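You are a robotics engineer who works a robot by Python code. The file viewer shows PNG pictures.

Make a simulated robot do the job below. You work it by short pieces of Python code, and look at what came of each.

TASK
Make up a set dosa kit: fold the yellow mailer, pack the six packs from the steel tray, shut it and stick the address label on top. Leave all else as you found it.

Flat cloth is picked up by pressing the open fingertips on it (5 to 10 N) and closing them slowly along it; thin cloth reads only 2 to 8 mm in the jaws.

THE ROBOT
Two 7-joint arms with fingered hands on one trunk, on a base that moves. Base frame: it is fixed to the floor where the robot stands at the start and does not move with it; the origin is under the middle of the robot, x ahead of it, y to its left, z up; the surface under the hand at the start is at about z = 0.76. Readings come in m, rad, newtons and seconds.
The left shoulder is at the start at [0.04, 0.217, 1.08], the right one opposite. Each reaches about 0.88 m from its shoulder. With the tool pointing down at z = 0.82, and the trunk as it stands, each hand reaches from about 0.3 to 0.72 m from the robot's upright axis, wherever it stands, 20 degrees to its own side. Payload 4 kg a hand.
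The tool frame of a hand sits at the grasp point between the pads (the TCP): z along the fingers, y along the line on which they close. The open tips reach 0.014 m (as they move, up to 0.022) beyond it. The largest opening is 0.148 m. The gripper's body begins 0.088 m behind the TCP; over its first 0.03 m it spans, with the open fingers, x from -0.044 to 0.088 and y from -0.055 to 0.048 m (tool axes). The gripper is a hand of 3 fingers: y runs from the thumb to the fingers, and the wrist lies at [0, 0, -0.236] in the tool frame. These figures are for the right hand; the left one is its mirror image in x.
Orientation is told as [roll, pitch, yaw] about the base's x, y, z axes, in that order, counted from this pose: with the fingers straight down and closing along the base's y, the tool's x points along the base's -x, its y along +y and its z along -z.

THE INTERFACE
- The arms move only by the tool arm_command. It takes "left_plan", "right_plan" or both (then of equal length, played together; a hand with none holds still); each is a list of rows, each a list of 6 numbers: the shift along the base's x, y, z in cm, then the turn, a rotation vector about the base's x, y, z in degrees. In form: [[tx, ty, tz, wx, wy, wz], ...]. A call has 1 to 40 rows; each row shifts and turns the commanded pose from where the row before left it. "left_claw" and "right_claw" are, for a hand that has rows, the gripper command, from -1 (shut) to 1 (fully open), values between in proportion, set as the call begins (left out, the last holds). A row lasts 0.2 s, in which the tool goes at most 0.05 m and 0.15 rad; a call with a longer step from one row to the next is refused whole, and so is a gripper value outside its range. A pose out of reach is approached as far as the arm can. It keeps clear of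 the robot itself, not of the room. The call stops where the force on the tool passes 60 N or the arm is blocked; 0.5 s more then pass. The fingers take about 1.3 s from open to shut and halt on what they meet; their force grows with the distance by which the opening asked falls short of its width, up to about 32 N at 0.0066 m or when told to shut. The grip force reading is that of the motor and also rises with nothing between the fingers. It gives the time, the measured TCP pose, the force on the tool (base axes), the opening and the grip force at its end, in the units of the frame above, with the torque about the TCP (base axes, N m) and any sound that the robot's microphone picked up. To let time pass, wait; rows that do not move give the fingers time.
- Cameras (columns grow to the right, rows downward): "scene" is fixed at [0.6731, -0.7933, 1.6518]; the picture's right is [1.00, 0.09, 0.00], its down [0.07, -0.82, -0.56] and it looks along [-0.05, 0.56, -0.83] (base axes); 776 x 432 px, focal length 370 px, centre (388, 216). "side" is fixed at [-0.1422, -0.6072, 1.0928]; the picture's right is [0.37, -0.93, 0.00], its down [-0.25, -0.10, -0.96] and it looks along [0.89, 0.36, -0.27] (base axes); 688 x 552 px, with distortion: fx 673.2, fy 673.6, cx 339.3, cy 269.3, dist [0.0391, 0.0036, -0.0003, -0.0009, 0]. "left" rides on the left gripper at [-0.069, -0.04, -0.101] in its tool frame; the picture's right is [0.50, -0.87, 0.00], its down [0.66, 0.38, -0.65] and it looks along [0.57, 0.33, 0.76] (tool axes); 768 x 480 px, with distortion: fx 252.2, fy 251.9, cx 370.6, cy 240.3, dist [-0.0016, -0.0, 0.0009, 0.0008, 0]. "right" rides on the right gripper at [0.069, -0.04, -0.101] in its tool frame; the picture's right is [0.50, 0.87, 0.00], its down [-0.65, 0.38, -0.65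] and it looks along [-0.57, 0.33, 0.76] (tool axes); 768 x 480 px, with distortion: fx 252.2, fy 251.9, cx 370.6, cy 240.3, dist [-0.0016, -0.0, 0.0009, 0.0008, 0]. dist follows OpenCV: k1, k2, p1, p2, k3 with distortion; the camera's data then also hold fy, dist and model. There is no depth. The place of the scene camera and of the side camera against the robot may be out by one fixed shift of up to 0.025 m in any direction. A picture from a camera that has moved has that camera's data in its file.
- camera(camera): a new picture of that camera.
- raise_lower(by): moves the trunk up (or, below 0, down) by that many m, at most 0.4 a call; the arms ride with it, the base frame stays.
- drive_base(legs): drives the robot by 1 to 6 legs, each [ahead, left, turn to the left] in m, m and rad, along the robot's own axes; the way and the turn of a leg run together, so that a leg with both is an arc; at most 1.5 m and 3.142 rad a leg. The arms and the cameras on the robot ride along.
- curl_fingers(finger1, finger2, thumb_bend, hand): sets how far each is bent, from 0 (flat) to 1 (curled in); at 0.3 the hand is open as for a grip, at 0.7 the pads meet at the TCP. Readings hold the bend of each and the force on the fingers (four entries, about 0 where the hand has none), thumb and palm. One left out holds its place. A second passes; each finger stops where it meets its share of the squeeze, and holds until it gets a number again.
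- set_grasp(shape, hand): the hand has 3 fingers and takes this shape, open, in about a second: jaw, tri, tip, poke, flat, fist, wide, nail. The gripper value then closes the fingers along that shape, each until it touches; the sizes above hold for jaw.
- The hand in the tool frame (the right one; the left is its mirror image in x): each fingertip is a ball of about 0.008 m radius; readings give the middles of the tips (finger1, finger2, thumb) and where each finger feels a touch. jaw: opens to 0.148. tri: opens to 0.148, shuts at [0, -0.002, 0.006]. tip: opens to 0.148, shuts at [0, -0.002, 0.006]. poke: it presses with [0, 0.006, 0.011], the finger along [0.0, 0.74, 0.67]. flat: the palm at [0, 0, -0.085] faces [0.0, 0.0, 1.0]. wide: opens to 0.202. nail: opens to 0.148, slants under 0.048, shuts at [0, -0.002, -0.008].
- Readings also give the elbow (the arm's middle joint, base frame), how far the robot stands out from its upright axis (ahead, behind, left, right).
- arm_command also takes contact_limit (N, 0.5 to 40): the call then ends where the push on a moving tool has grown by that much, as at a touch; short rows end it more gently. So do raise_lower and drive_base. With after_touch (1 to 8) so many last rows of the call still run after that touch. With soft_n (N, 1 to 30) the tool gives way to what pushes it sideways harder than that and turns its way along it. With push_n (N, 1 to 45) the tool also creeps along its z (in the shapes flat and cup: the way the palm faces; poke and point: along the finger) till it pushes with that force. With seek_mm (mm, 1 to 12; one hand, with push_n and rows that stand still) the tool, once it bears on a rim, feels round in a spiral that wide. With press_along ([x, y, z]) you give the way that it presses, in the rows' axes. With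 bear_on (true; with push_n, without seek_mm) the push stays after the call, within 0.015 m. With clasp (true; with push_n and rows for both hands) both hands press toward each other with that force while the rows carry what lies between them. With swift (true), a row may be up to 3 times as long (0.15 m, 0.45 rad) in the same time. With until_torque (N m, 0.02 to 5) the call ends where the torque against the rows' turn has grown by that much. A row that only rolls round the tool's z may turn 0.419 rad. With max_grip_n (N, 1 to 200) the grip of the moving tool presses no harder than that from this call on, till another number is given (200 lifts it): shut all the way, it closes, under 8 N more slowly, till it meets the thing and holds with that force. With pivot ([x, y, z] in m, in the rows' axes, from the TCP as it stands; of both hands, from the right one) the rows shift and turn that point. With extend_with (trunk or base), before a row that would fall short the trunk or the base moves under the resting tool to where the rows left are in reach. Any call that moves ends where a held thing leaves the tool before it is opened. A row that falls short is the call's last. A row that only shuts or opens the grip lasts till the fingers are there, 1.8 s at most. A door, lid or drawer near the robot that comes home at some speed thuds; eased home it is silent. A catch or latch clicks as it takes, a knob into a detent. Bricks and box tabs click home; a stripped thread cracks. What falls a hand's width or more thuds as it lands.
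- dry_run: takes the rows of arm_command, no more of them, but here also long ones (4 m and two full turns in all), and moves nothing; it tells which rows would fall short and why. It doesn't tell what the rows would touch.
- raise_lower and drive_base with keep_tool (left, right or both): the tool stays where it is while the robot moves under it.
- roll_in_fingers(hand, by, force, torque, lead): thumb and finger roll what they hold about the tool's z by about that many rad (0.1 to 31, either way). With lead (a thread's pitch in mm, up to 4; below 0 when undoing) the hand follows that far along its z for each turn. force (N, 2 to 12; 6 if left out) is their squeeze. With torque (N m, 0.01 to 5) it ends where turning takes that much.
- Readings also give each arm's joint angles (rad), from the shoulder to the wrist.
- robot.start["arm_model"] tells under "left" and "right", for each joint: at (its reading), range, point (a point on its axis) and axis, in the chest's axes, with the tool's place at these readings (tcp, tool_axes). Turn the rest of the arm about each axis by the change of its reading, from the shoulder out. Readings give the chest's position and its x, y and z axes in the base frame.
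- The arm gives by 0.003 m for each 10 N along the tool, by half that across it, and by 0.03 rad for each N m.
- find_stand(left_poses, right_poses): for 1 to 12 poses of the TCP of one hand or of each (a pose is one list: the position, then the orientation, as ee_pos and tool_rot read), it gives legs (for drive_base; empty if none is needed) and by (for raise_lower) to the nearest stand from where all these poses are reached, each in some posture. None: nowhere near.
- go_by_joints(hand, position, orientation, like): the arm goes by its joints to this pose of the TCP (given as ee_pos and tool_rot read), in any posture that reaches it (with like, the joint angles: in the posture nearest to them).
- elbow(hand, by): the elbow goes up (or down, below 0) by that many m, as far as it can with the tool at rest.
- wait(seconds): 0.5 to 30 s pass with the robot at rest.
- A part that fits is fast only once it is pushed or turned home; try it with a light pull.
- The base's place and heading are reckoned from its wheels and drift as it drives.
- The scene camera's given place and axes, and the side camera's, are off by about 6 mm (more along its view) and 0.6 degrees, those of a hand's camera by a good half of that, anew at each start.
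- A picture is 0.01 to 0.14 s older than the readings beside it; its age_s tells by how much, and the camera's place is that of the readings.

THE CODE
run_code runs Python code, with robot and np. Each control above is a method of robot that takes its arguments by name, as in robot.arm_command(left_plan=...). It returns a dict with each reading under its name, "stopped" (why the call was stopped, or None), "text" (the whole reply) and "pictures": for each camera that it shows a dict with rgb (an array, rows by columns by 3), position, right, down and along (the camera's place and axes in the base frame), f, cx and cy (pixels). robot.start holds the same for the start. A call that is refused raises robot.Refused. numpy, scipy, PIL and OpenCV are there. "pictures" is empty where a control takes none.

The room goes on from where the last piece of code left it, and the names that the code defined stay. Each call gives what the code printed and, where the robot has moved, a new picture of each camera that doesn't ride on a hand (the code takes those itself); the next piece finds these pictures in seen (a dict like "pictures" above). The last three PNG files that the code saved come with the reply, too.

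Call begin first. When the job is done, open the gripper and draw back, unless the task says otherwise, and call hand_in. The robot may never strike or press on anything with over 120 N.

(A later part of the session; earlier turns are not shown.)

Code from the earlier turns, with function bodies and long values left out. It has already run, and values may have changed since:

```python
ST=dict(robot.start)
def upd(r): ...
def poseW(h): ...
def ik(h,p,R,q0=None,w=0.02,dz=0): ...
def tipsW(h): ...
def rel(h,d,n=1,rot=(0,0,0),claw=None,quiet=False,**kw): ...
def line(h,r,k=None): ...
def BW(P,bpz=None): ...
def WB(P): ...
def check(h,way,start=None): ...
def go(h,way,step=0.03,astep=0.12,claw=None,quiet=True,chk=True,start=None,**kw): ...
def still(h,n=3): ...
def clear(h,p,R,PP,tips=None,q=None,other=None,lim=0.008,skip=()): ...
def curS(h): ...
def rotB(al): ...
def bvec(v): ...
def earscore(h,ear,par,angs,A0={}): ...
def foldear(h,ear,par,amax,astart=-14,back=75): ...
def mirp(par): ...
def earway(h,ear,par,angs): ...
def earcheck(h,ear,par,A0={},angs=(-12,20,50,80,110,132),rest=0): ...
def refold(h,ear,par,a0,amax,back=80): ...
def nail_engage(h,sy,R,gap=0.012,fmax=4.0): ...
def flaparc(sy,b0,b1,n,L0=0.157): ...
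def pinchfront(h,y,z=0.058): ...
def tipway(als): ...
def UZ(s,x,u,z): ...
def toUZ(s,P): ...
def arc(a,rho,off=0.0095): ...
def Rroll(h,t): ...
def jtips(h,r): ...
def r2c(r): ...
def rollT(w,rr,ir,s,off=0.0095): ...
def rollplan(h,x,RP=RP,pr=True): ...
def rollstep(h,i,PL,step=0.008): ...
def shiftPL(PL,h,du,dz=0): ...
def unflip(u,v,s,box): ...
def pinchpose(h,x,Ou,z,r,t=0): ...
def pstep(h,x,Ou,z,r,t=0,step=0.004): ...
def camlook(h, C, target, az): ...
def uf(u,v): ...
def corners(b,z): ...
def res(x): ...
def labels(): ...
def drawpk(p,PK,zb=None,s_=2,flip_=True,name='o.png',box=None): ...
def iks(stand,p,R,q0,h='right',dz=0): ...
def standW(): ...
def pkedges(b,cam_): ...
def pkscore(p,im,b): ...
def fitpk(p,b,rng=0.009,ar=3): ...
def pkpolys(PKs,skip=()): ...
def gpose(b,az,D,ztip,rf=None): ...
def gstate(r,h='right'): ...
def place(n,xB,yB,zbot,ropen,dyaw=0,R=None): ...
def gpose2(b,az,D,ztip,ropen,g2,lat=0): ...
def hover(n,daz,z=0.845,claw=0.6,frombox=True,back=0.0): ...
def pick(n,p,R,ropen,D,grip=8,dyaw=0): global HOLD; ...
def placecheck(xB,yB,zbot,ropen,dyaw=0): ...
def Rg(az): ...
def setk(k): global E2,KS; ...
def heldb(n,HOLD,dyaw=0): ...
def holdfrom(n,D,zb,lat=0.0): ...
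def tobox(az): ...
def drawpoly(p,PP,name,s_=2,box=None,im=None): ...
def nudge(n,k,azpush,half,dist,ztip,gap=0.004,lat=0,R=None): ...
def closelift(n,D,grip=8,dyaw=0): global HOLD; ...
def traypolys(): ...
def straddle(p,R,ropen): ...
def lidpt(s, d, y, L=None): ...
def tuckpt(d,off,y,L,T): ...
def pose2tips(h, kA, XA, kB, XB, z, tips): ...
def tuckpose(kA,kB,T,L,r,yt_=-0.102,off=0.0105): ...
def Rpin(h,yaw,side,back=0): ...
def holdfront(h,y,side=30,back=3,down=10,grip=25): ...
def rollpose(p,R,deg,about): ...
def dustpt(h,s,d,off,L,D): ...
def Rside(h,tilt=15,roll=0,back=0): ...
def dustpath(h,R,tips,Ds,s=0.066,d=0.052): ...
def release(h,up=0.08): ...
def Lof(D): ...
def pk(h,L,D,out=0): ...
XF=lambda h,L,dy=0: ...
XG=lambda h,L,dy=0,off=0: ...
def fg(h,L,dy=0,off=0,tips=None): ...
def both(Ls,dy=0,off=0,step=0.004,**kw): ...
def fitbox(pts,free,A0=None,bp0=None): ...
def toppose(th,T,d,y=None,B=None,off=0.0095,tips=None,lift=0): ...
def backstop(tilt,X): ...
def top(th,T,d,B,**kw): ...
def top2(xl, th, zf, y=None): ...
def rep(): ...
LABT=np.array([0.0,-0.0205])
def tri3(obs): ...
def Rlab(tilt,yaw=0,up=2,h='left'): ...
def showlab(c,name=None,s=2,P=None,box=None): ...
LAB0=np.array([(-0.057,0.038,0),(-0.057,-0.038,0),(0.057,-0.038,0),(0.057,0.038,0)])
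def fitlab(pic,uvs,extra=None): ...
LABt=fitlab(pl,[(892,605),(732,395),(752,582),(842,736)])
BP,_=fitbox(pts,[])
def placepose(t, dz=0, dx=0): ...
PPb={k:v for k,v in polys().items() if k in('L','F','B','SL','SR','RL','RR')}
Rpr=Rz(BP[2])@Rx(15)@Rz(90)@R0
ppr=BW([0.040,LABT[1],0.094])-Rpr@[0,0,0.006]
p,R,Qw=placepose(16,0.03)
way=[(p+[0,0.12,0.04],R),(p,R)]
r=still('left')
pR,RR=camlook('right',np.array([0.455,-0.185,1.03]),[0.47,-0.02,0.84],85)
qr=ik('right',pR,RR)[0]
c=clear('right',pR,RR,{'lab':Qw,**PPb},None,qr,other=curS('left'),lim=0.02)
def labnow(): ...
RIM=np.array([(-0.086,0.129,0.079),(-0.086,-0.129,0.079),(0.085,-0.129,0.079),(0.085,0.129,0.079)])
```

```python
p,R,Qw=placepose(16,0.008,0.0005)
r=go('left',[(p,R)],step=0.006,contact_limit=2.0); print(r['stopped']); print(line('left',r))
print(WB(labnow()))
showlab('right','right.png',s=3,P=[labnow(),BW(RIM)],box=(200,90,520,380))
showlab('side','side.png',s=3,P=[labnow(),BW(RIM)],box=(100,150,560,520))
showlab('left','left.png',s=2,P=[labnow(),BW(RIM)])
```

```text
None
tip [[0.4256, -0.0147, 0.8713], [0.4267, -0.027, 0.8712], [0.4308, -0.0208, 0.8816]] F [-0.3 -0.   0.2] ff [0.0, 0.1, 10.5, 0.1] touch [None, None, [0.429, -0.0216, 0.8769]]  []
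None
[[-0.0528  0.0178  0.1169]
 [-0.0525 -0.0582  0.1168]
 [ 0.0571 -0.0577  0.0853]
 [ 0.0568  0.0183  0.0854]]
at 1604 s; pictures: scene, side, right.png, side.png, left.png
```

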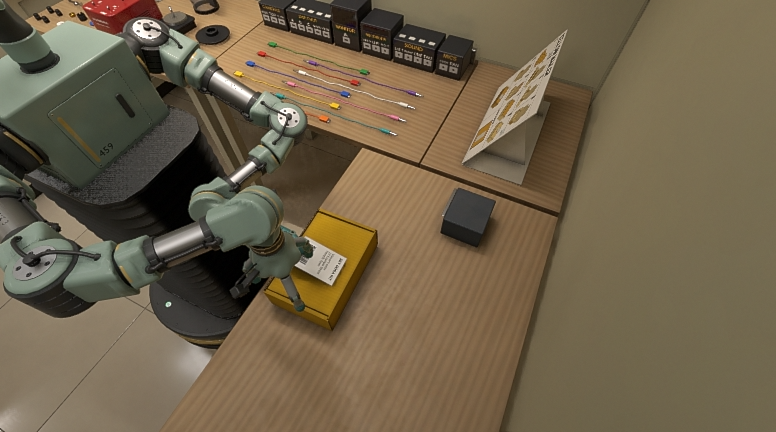

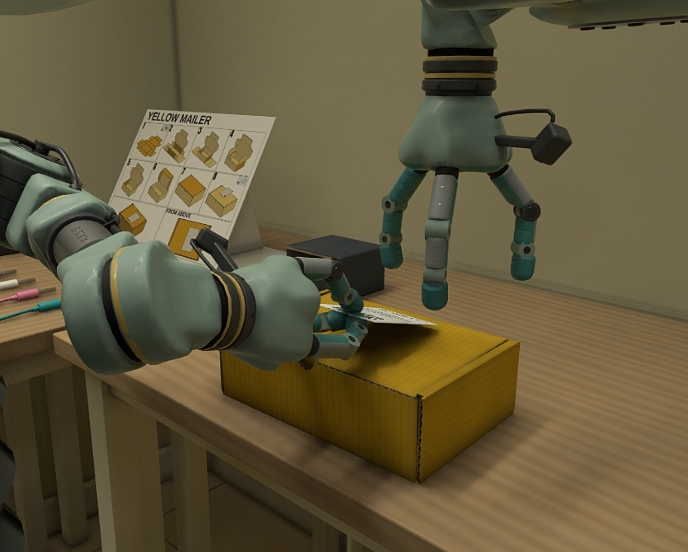

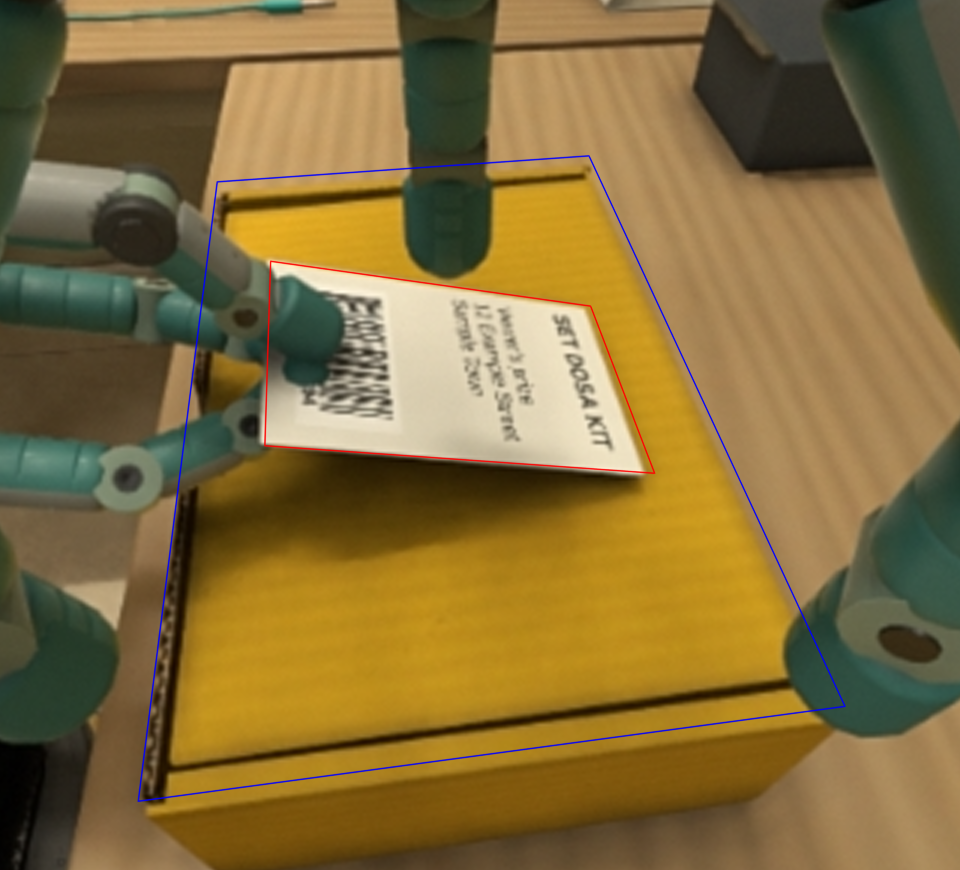

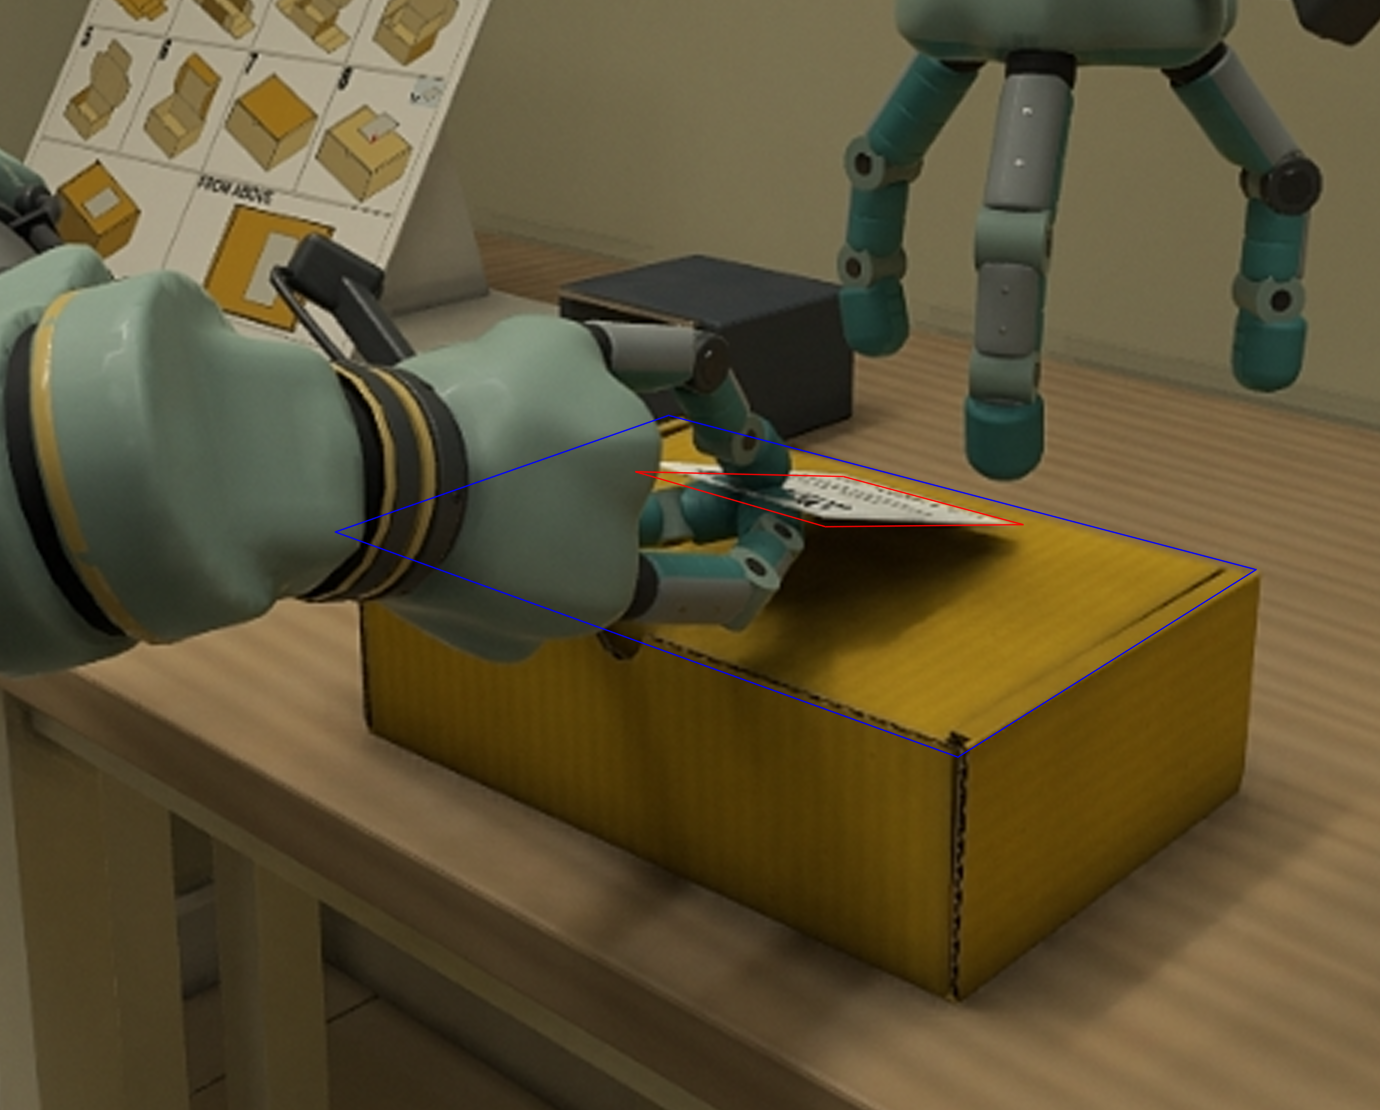

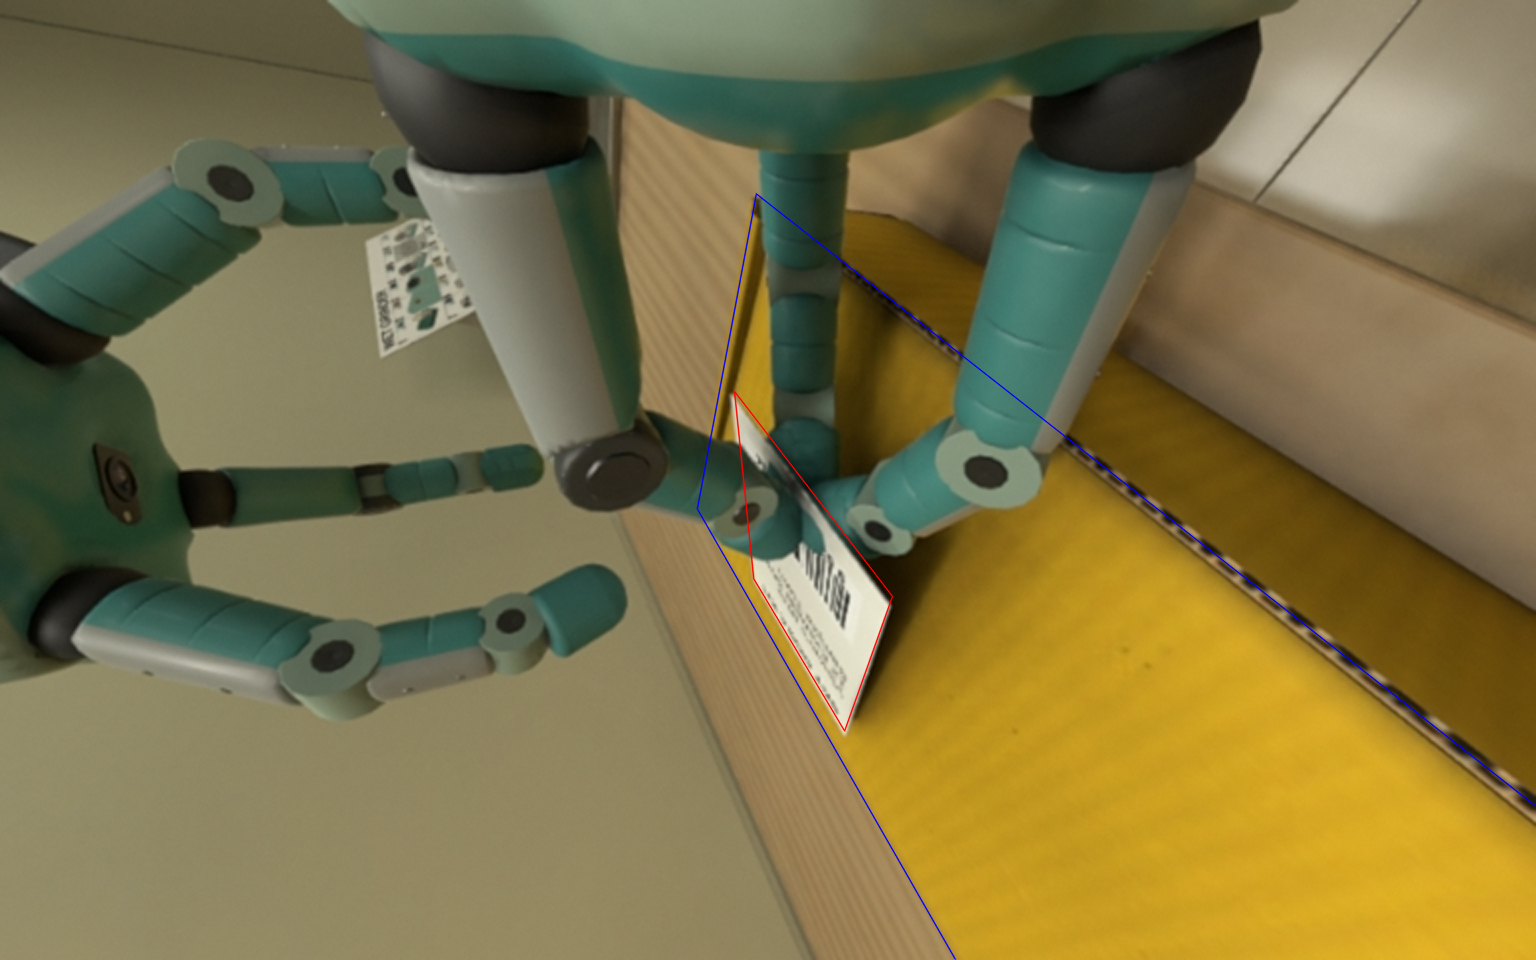

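```python
r=rel('left',[0.001,-0.0005,-0.006],n=4,quiet=True,contact_limit=1.5); print(r['stopped']); print(line('left',r))
r=still('left',2); print(line('left',r))
print(WB(labnow()))
L1=labnow()
showlab('right','right.png',s=3,P=[L1,BW(RIM)],box=(200,90,520,380))
showlab('side','side.png',s=4,P=[L1,BW(RIM)],box=(250,250,480,400))
```

```text
None
tip [[0.4264, -0.016, 0.8683], [0.4275, -0.0283, 0.8683], [0.4316, -0.0221, 0.8786]] F [-0.9  0.7 -0.6] ff [0.0, 0.0, 10.4, 0.0] touch [None, None, [0.4297, -0.0224, 0.873]]  []
None
tip [[0.4263, -0.016, 0.8678], [0.4274, -0.0284, 0.8677], [0.4316, -0.0221, 0.8781]] F [-0.1  0.1  0.1] ff [0.0, 0.0, 10.4, 0.0] touch [None, None, [0.43, -0.0217, 0.8737]]  []
None
[[-0.0521  0.0164  0.1134]
 [-0.0518 -0.0596  0.1133]
 [ 0.0578 -0.059   0.0818]
 [ 0.0574  0.017   0.0819]]
at 1606 s; pictures: scene, side, right.png, side.png
```

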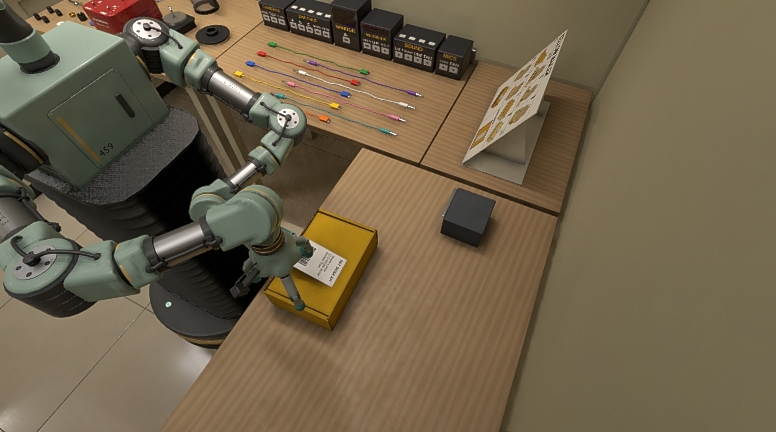

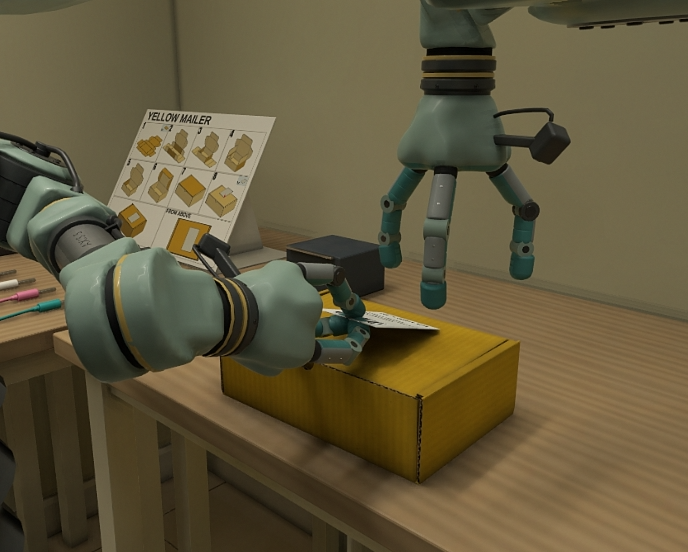

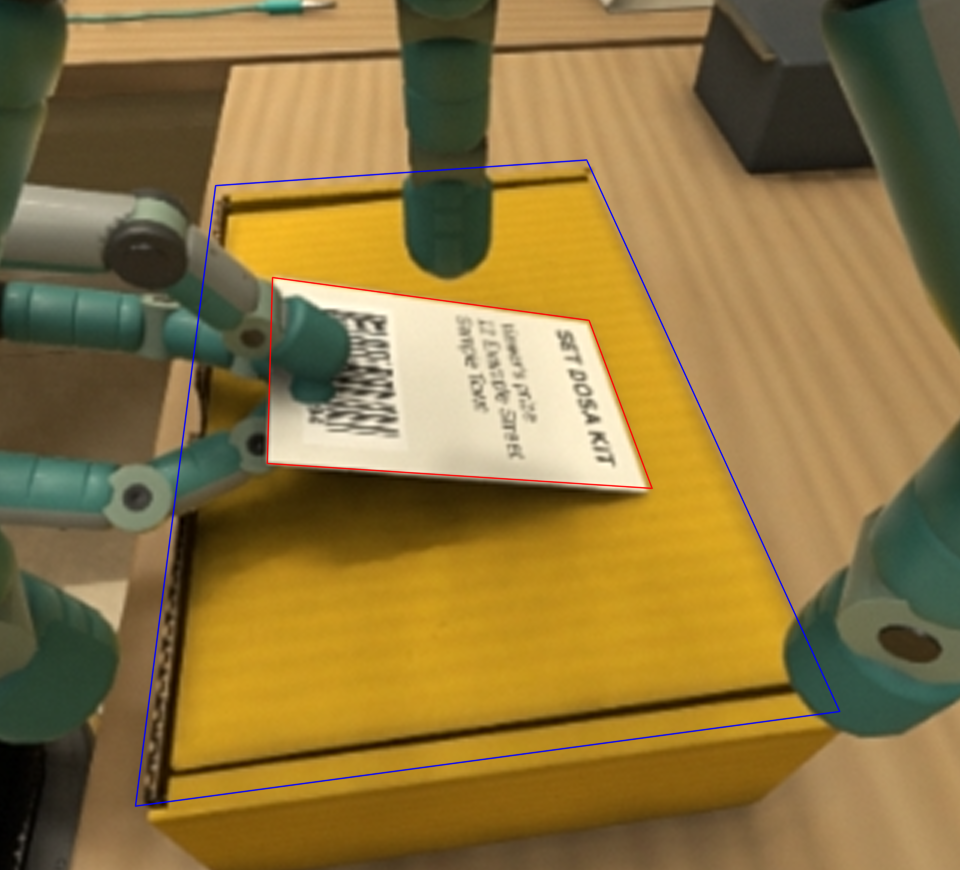

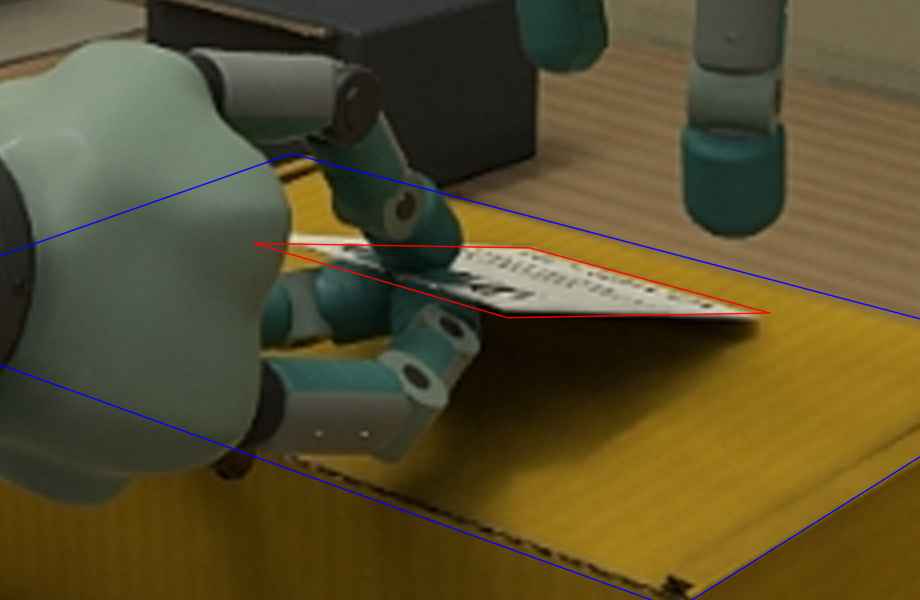

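```python
r=rel('left',[0.0,0.0,-0.0025],n=3,quiet=True,contact_limit=1.5); print(r['stopped']); print(line('left',r))
r=still('left',2); print(line('left',r))
L1=labnow(); print(WB(L1))
showlab('right','right0.png',s=3,P=[L1,BW(RIM)],box=(200,90,520,380))
r=rel('left',[0,0,0],n=5,claw=r2c(0.014),quiet=True); print(r['stopped']); print(line('left',r))
showlab('right','right.png',s=3,P=[L1,BW(RIM)],box=(200,90,520,380))
showlab('side','side.png',s=4,P=[L1,BW(RIM)],box=(250,250,480,400))
```

```text
None
tip [[0.4275, -0.0154, 0.8643], [0.4285, -0.0277, 0.8642], [0.4327, -0.0215, 0.8746]] F [ 0.3 -1.1 -1.2] ff [0.0, 0.0, 10.5, 0.0] touch [None, None, [0.4311, -0.0213, 0.87]]  []
None
tip [[0.4275, -0.0168, 0.8641], [0.4284, -0.0278, 0.8638], [0.4326, -0.0215, 0.8742]] F [ 0.   0.3 -0.1] ff [0.0, 0.0, 10.4, 0.1] touch [None, None, [0.4305, -0.0225, 0.8694]]  []
None
[[-0.0511  0.017   0.1095]
 [-0.0507 -0.059   0.1094]
 [ 0.0589 -0.0585  0.0779]
 [ 0.0585  0.0175  0.078 ]]
None
tip [[0.4285, -0.0091, 0.8611], [0.4288, -0.033, 0.8609], [0.4342, -0.0216, 0.8806]] F [-0.  -0.1 -0.1] ff [0.1, 0.0, 0.0, 0.0] touch None  []
None
at 1609 s; pictures: scene, side, right0.png, right.png, side.png
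```

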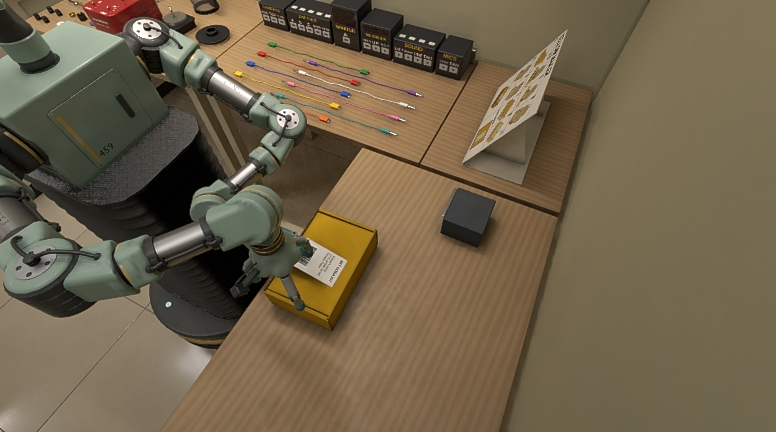

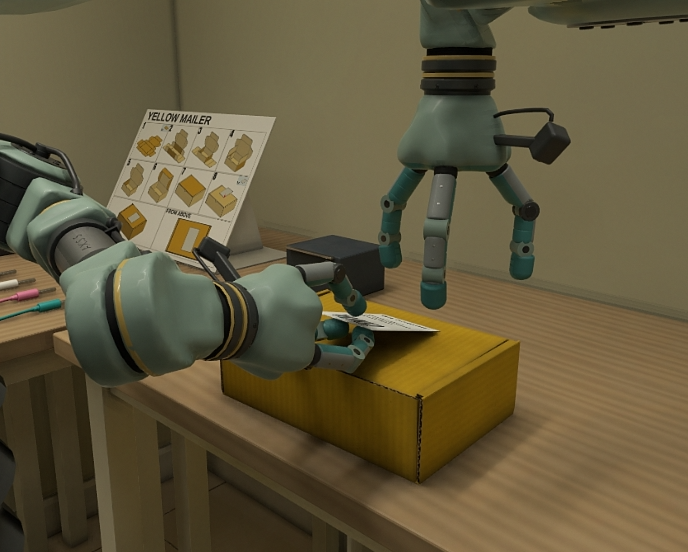

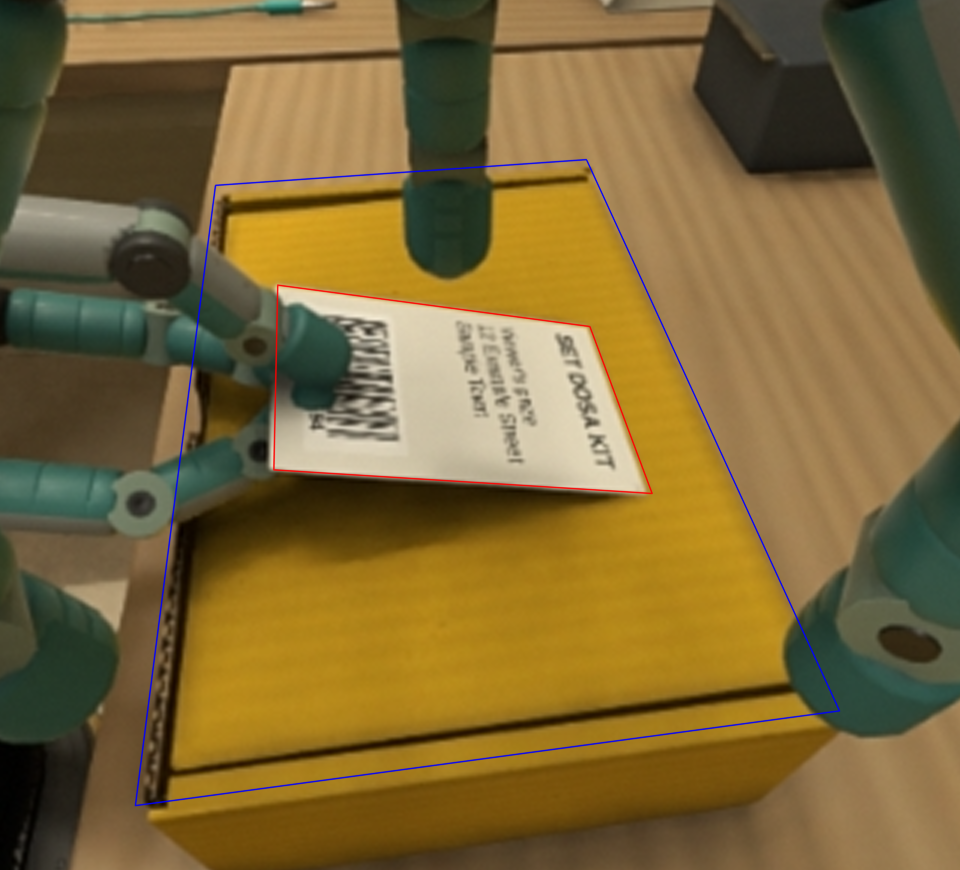

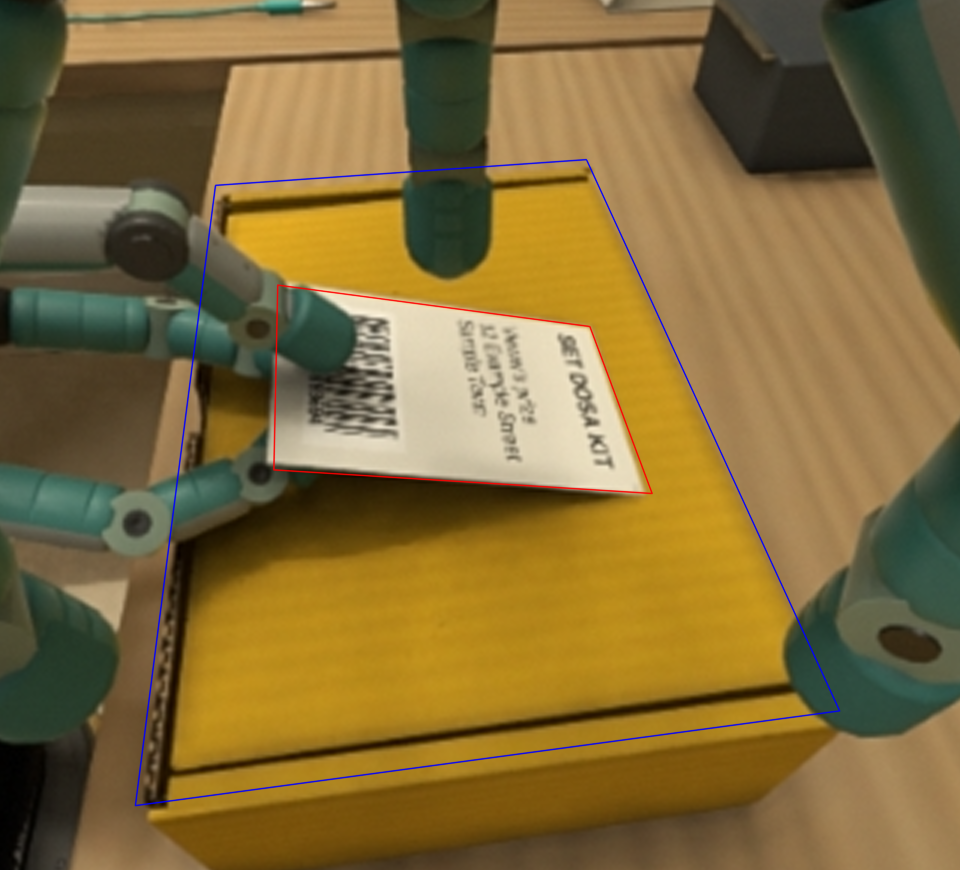

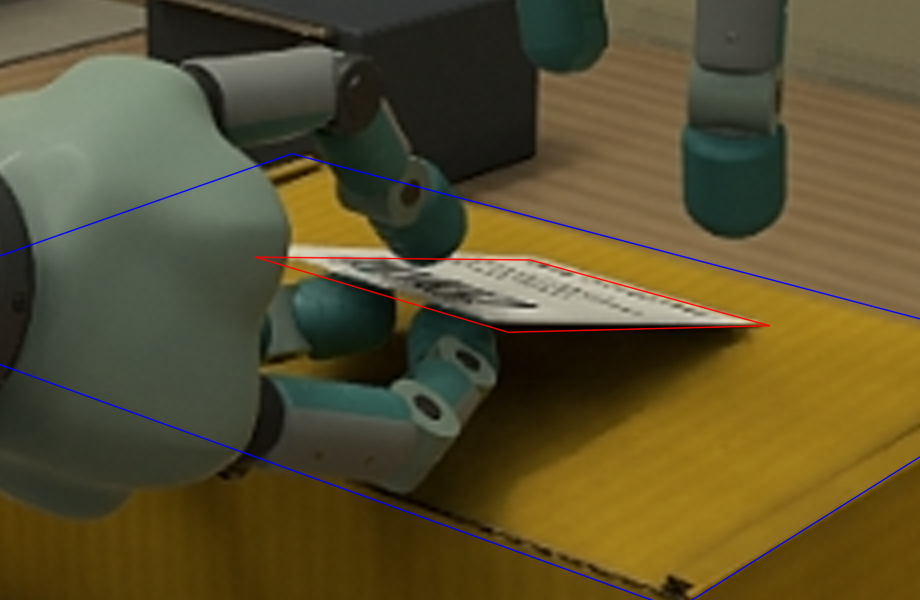

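```python
pa=showlab('right','right0.png',s=4,P=[L1,BW(RIM)],box=(260,170,470,320))
r=rel('left',bvec([-0.005,0,0]) if callable(bvec) else [-0.005,0,0],n=3,quiet=True); print(r['stopped']); print(line('left',r))
r=still('left',2); print(line('left',r))
pb=showlab('right','right.png',s=4,P=[L1,BW(RIM)],box=(260,170,470,320))
showlab('side','side.png',s=4,P=[L1,BW(RIM)],box=(250,250,480,400))
```

```text
None
tip [[0.4233, -0.008, 0.8608], [0.4236, -0.0319, 0.8606], [0.429, -0.0205, 0.8803]] F [-1.2 -0.   0.2] ff [0.0, 0.0, 0.0, 0.0] touch None  []
None
tip [[0.4232, -0.008, 0.8607], [0.4235, -0.0319, 0.8605], [0.4288, -0.0204, 0.8802]] F [ 0.1 -0.2  0.5] ff [0.0, 0.1, 0.0, 0.1] touch None  []
None
at 1611 s; pictures: scene, side, right0.png, right.png, side.png
```

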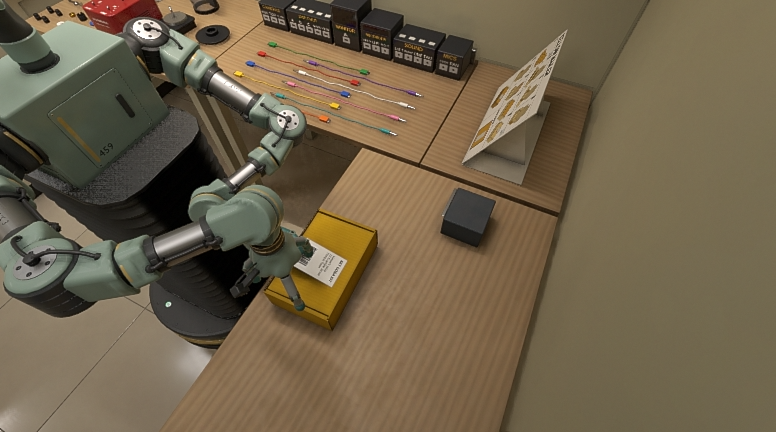

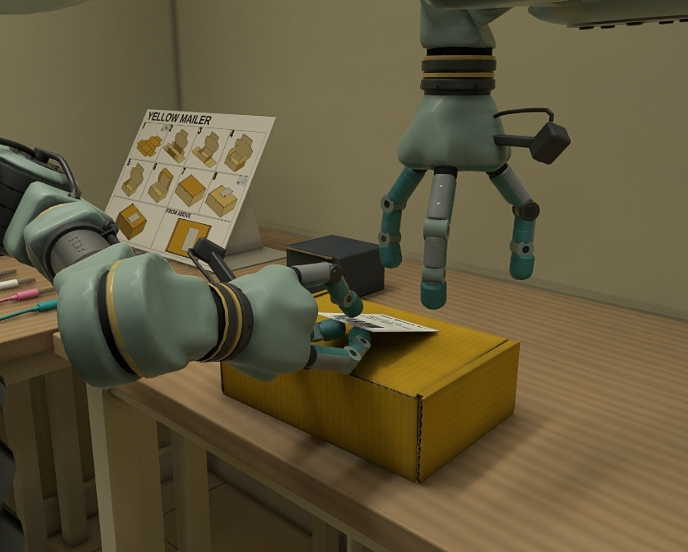

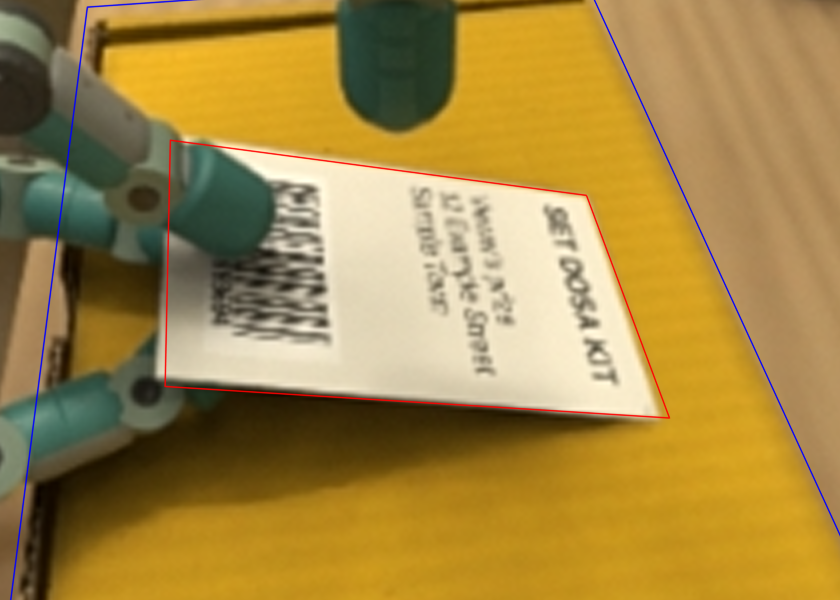

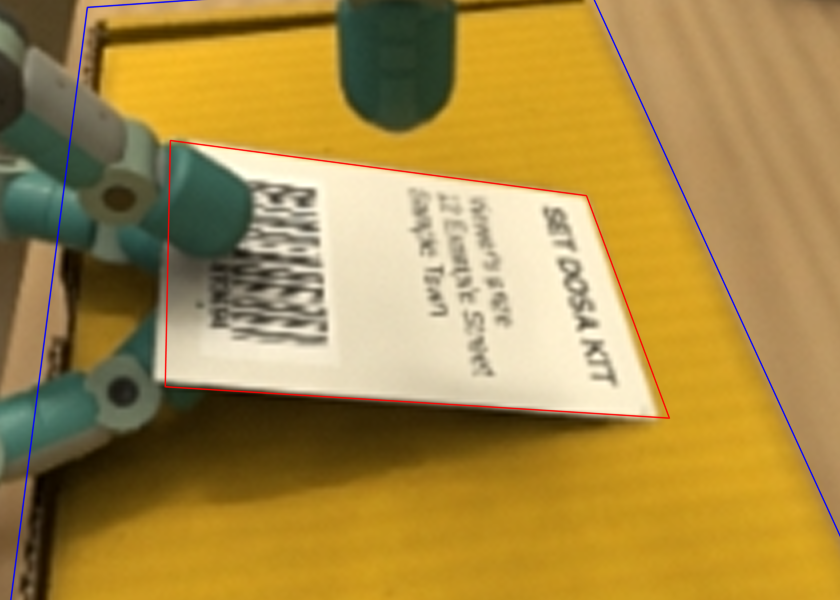

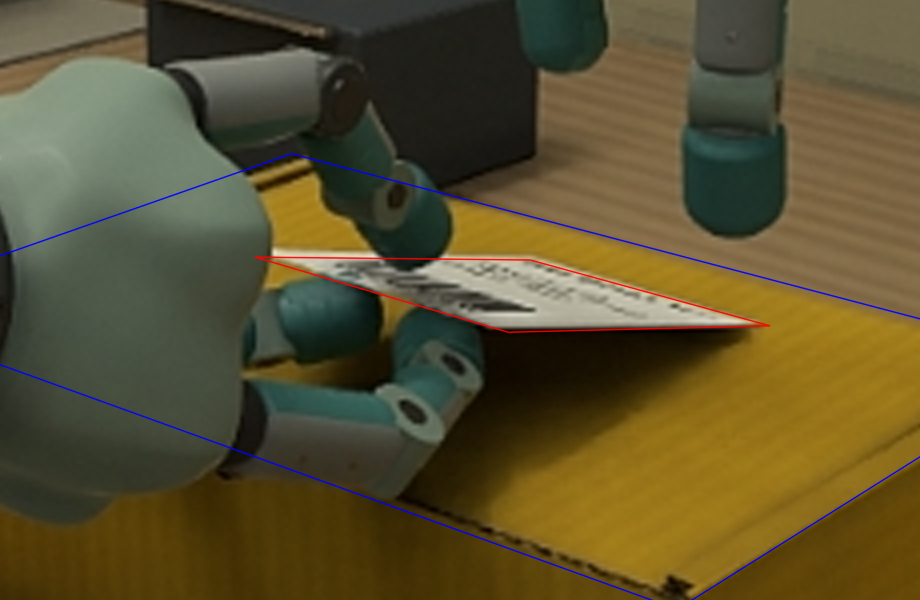

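```python
r=rel('left',bvec([-0.007,0,0.0005]),n=4,quiet=True,contact_limit=2.0); print(r['stopped']); print(line('left',r))
r=still('left',2); print(line('left',r))
pb=showlab('right','right.png',s=4,P=[L1,BW(RIM)],box=(260,170,470,320))
showlab('side','side.png',s=4,P=[L1,BW(RIM)],box=(250,250,480,400))
```

```text
None
tip [[0.4156, -0.0099, 0.8619], [0.4159, -0.0338, 0.8617], [0.4212, -0.0224, 0.8814]] F [ 0.1 -0.4  0.1] ff [0.0, 0.1, 0.0, 0.0] touch None  []
None
tip [[0.4155, -0.0097, 0.8618], [0.4158, -0.0337, 0.8616], [0.4212, -0.0222, 0.8813]] F [-0.1  0.1 -0.7] ff [0.0, 0.0, 0.1, 0.0] touch None  []
None
at 1613 s; pictures: scene, side, right.png, side.png
```

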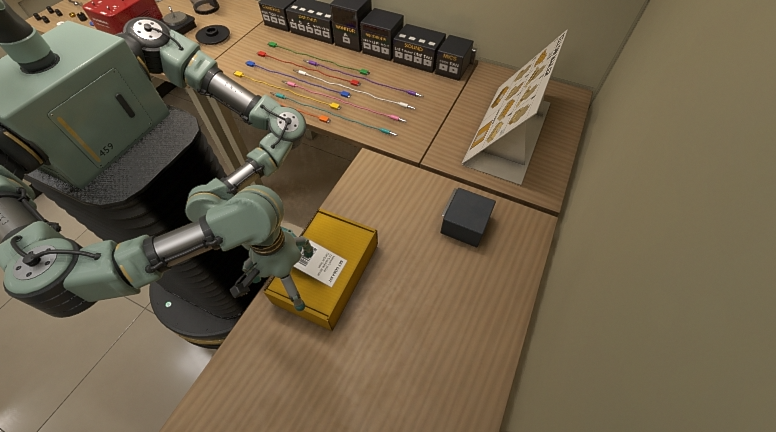

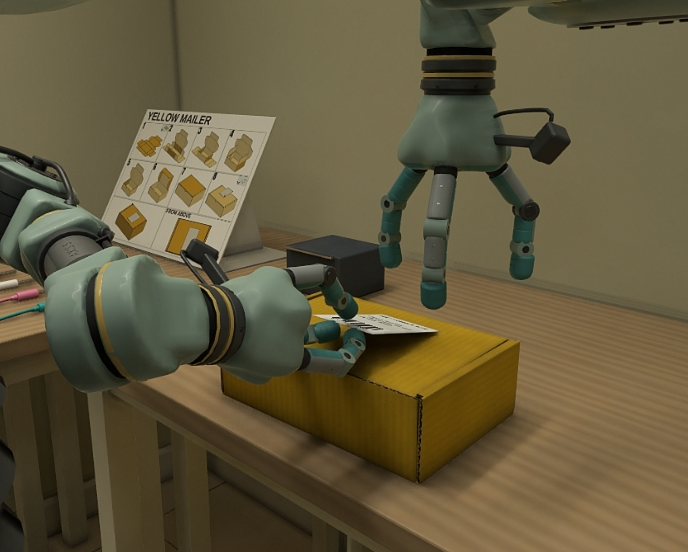

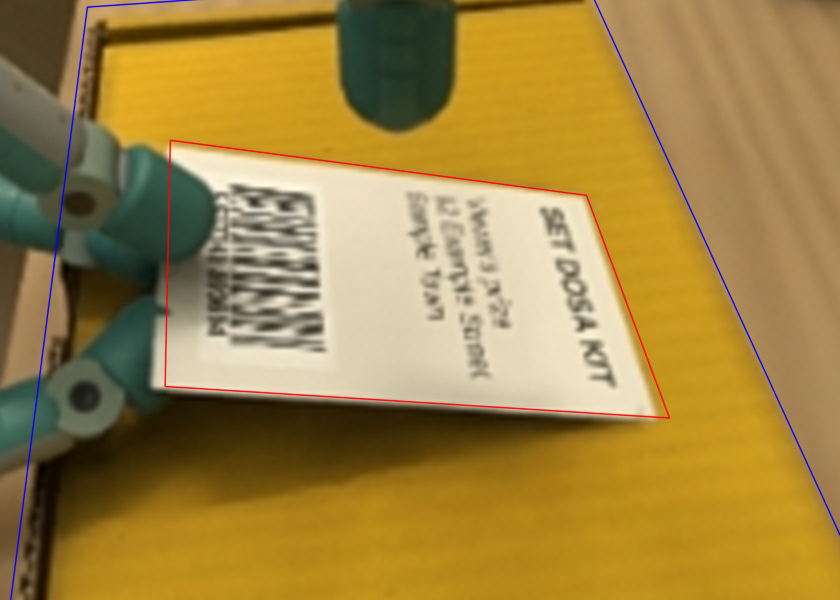

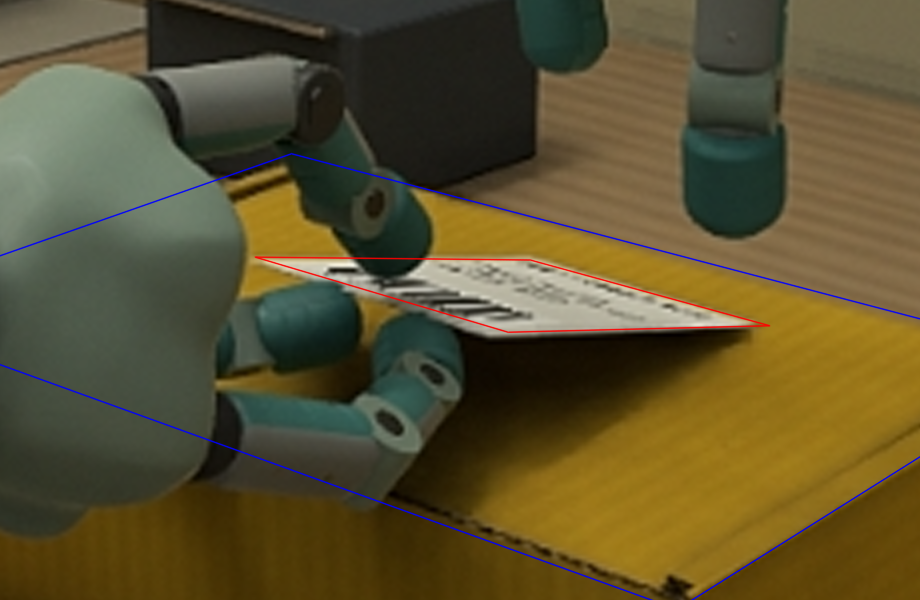

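```python
r=rel('left',bvec([-0.012,0,-0.002]),n=8,quiet=True,contact_limit=2.0); print(r['stopped']); print(line('left',r))
r=still('left',2); print(line('left',r))
LT=BW(LAB0+[0,LABT[1],0.0775]) 
print(WB(LT))
pb=showlab('right','right.png',s=4,P=[LT,BW(RIM)],box=(260,170,470,320))
showlab('side','side.png',s=4,P=[LT,BW(RIM)],box=(250,250,480,400))
```

```text
None
tip [[0.4031, -0.0102, 0.8589], [0.4034, -0.0341, 0.8587], [0.4088, -0.0227, 0.8784]] F [-0.4 -0.   0.6] ff [0.0, 0.0, 0.0, 0.0] touch None  []
None
tip [[0.403, -0.0103, 0.8589], [0.4033, -0.0342, 0.8587], [0.4087, -0.0228, 0.8784]] F [-0.1  0.   0. ] ff [0.0, 0.0, 0.0, 0.0] touch None  []
None
[[-0.057   0.0175  0.0775]
 [-0.057  -0.0585  0.0775]
 [ 0.057  -0.0585  0.0775]
 [ 0.057   0.0175  0.0775]]
at 1615 s; pictures: scene, side, right.png, side.png
```

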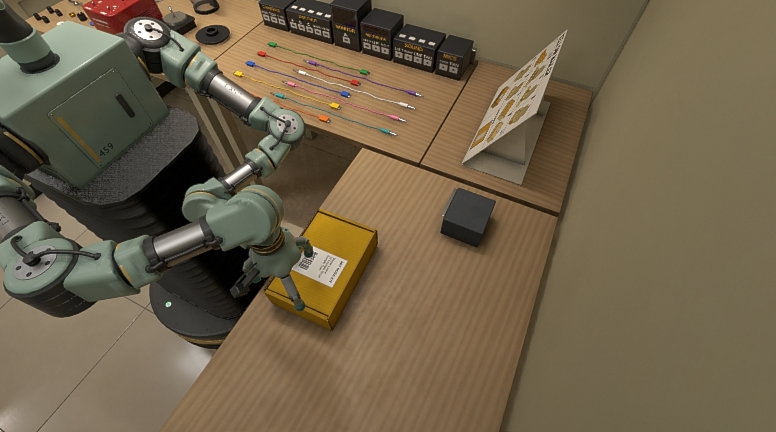

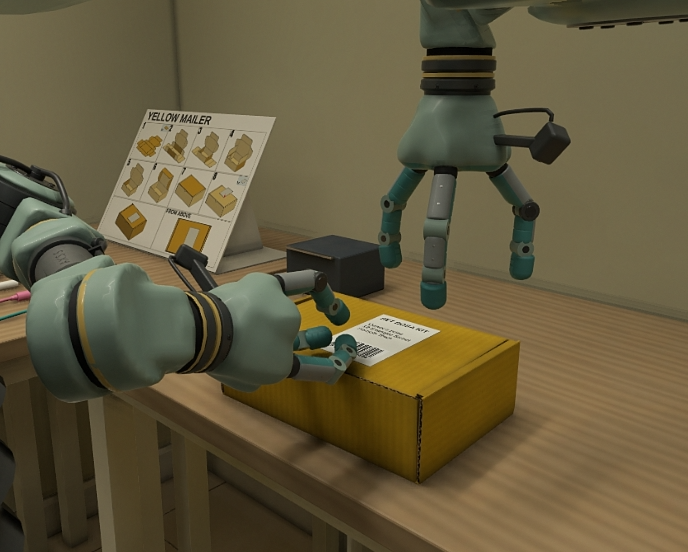

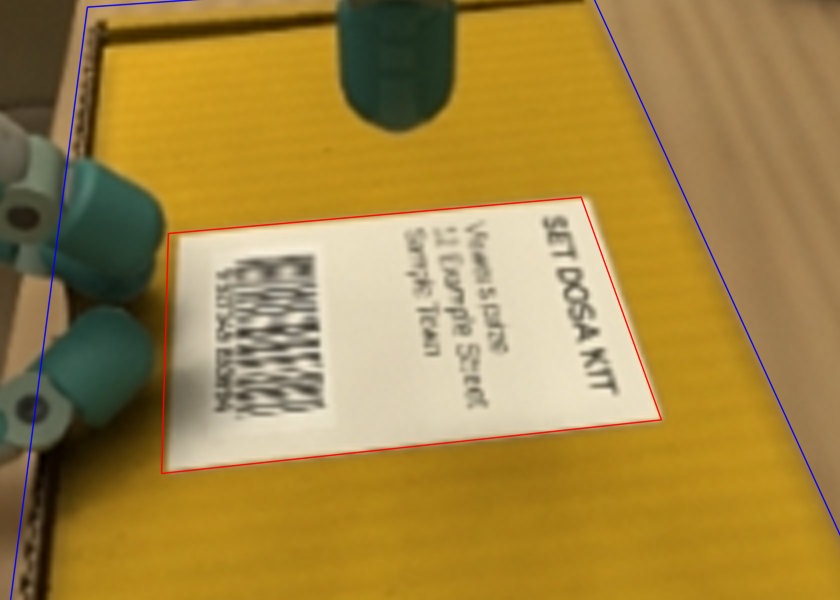

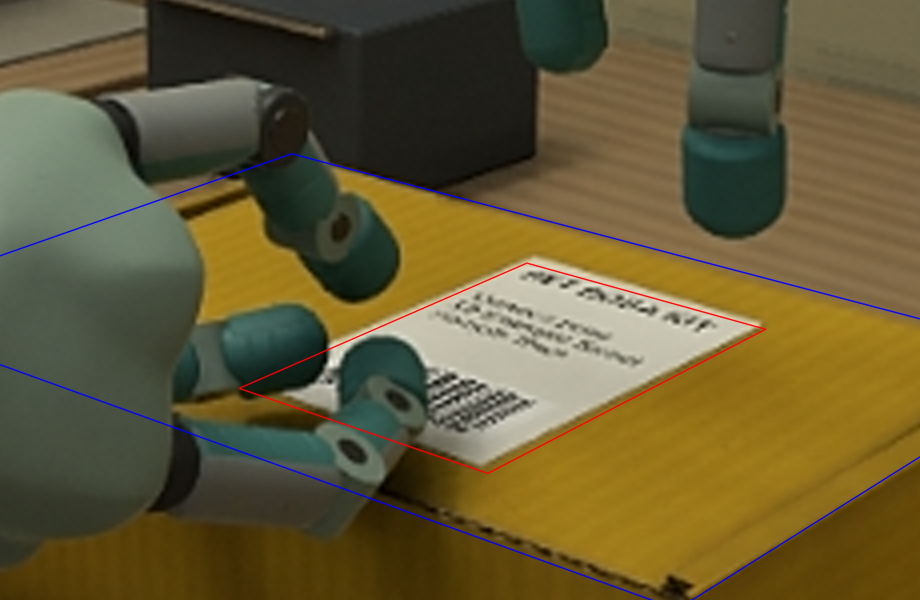

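```python
p,R=poseW('left')
way=[(p+[-0.008,0,0.02],R),(p+[-0.008,0.02,0.08],R),(p+[0.0,0.24,0.12],R)]
print(check('left',way))
r=go('left',way,step=0.025); print(line('left',r))
pb=showlab('right','right.png',s=3,P=[LT,BW(RIM)],box=(200,90,520,380))
showlab('side','side.png',s=3,P=[LT,BW(RIM)],box=(100,150,560,520))
showlab('scene','scene.png',s=5,P=[LT,BW(RIM)],box=(230,160,420,350))
```

```text
every row is in reach
tip [[0.4044, 0.2303, 0.978], [0.4047, 0.2064, 0.9778], [0.4102, 0.2178, 0.9975]] F [-0.1 -1.  -0.2] ff [0.0, 0.0, 0.0, 0.0] touch None  []
None
at 1619 s; pictures: scene, side, right.png, side.png, scene.png
```

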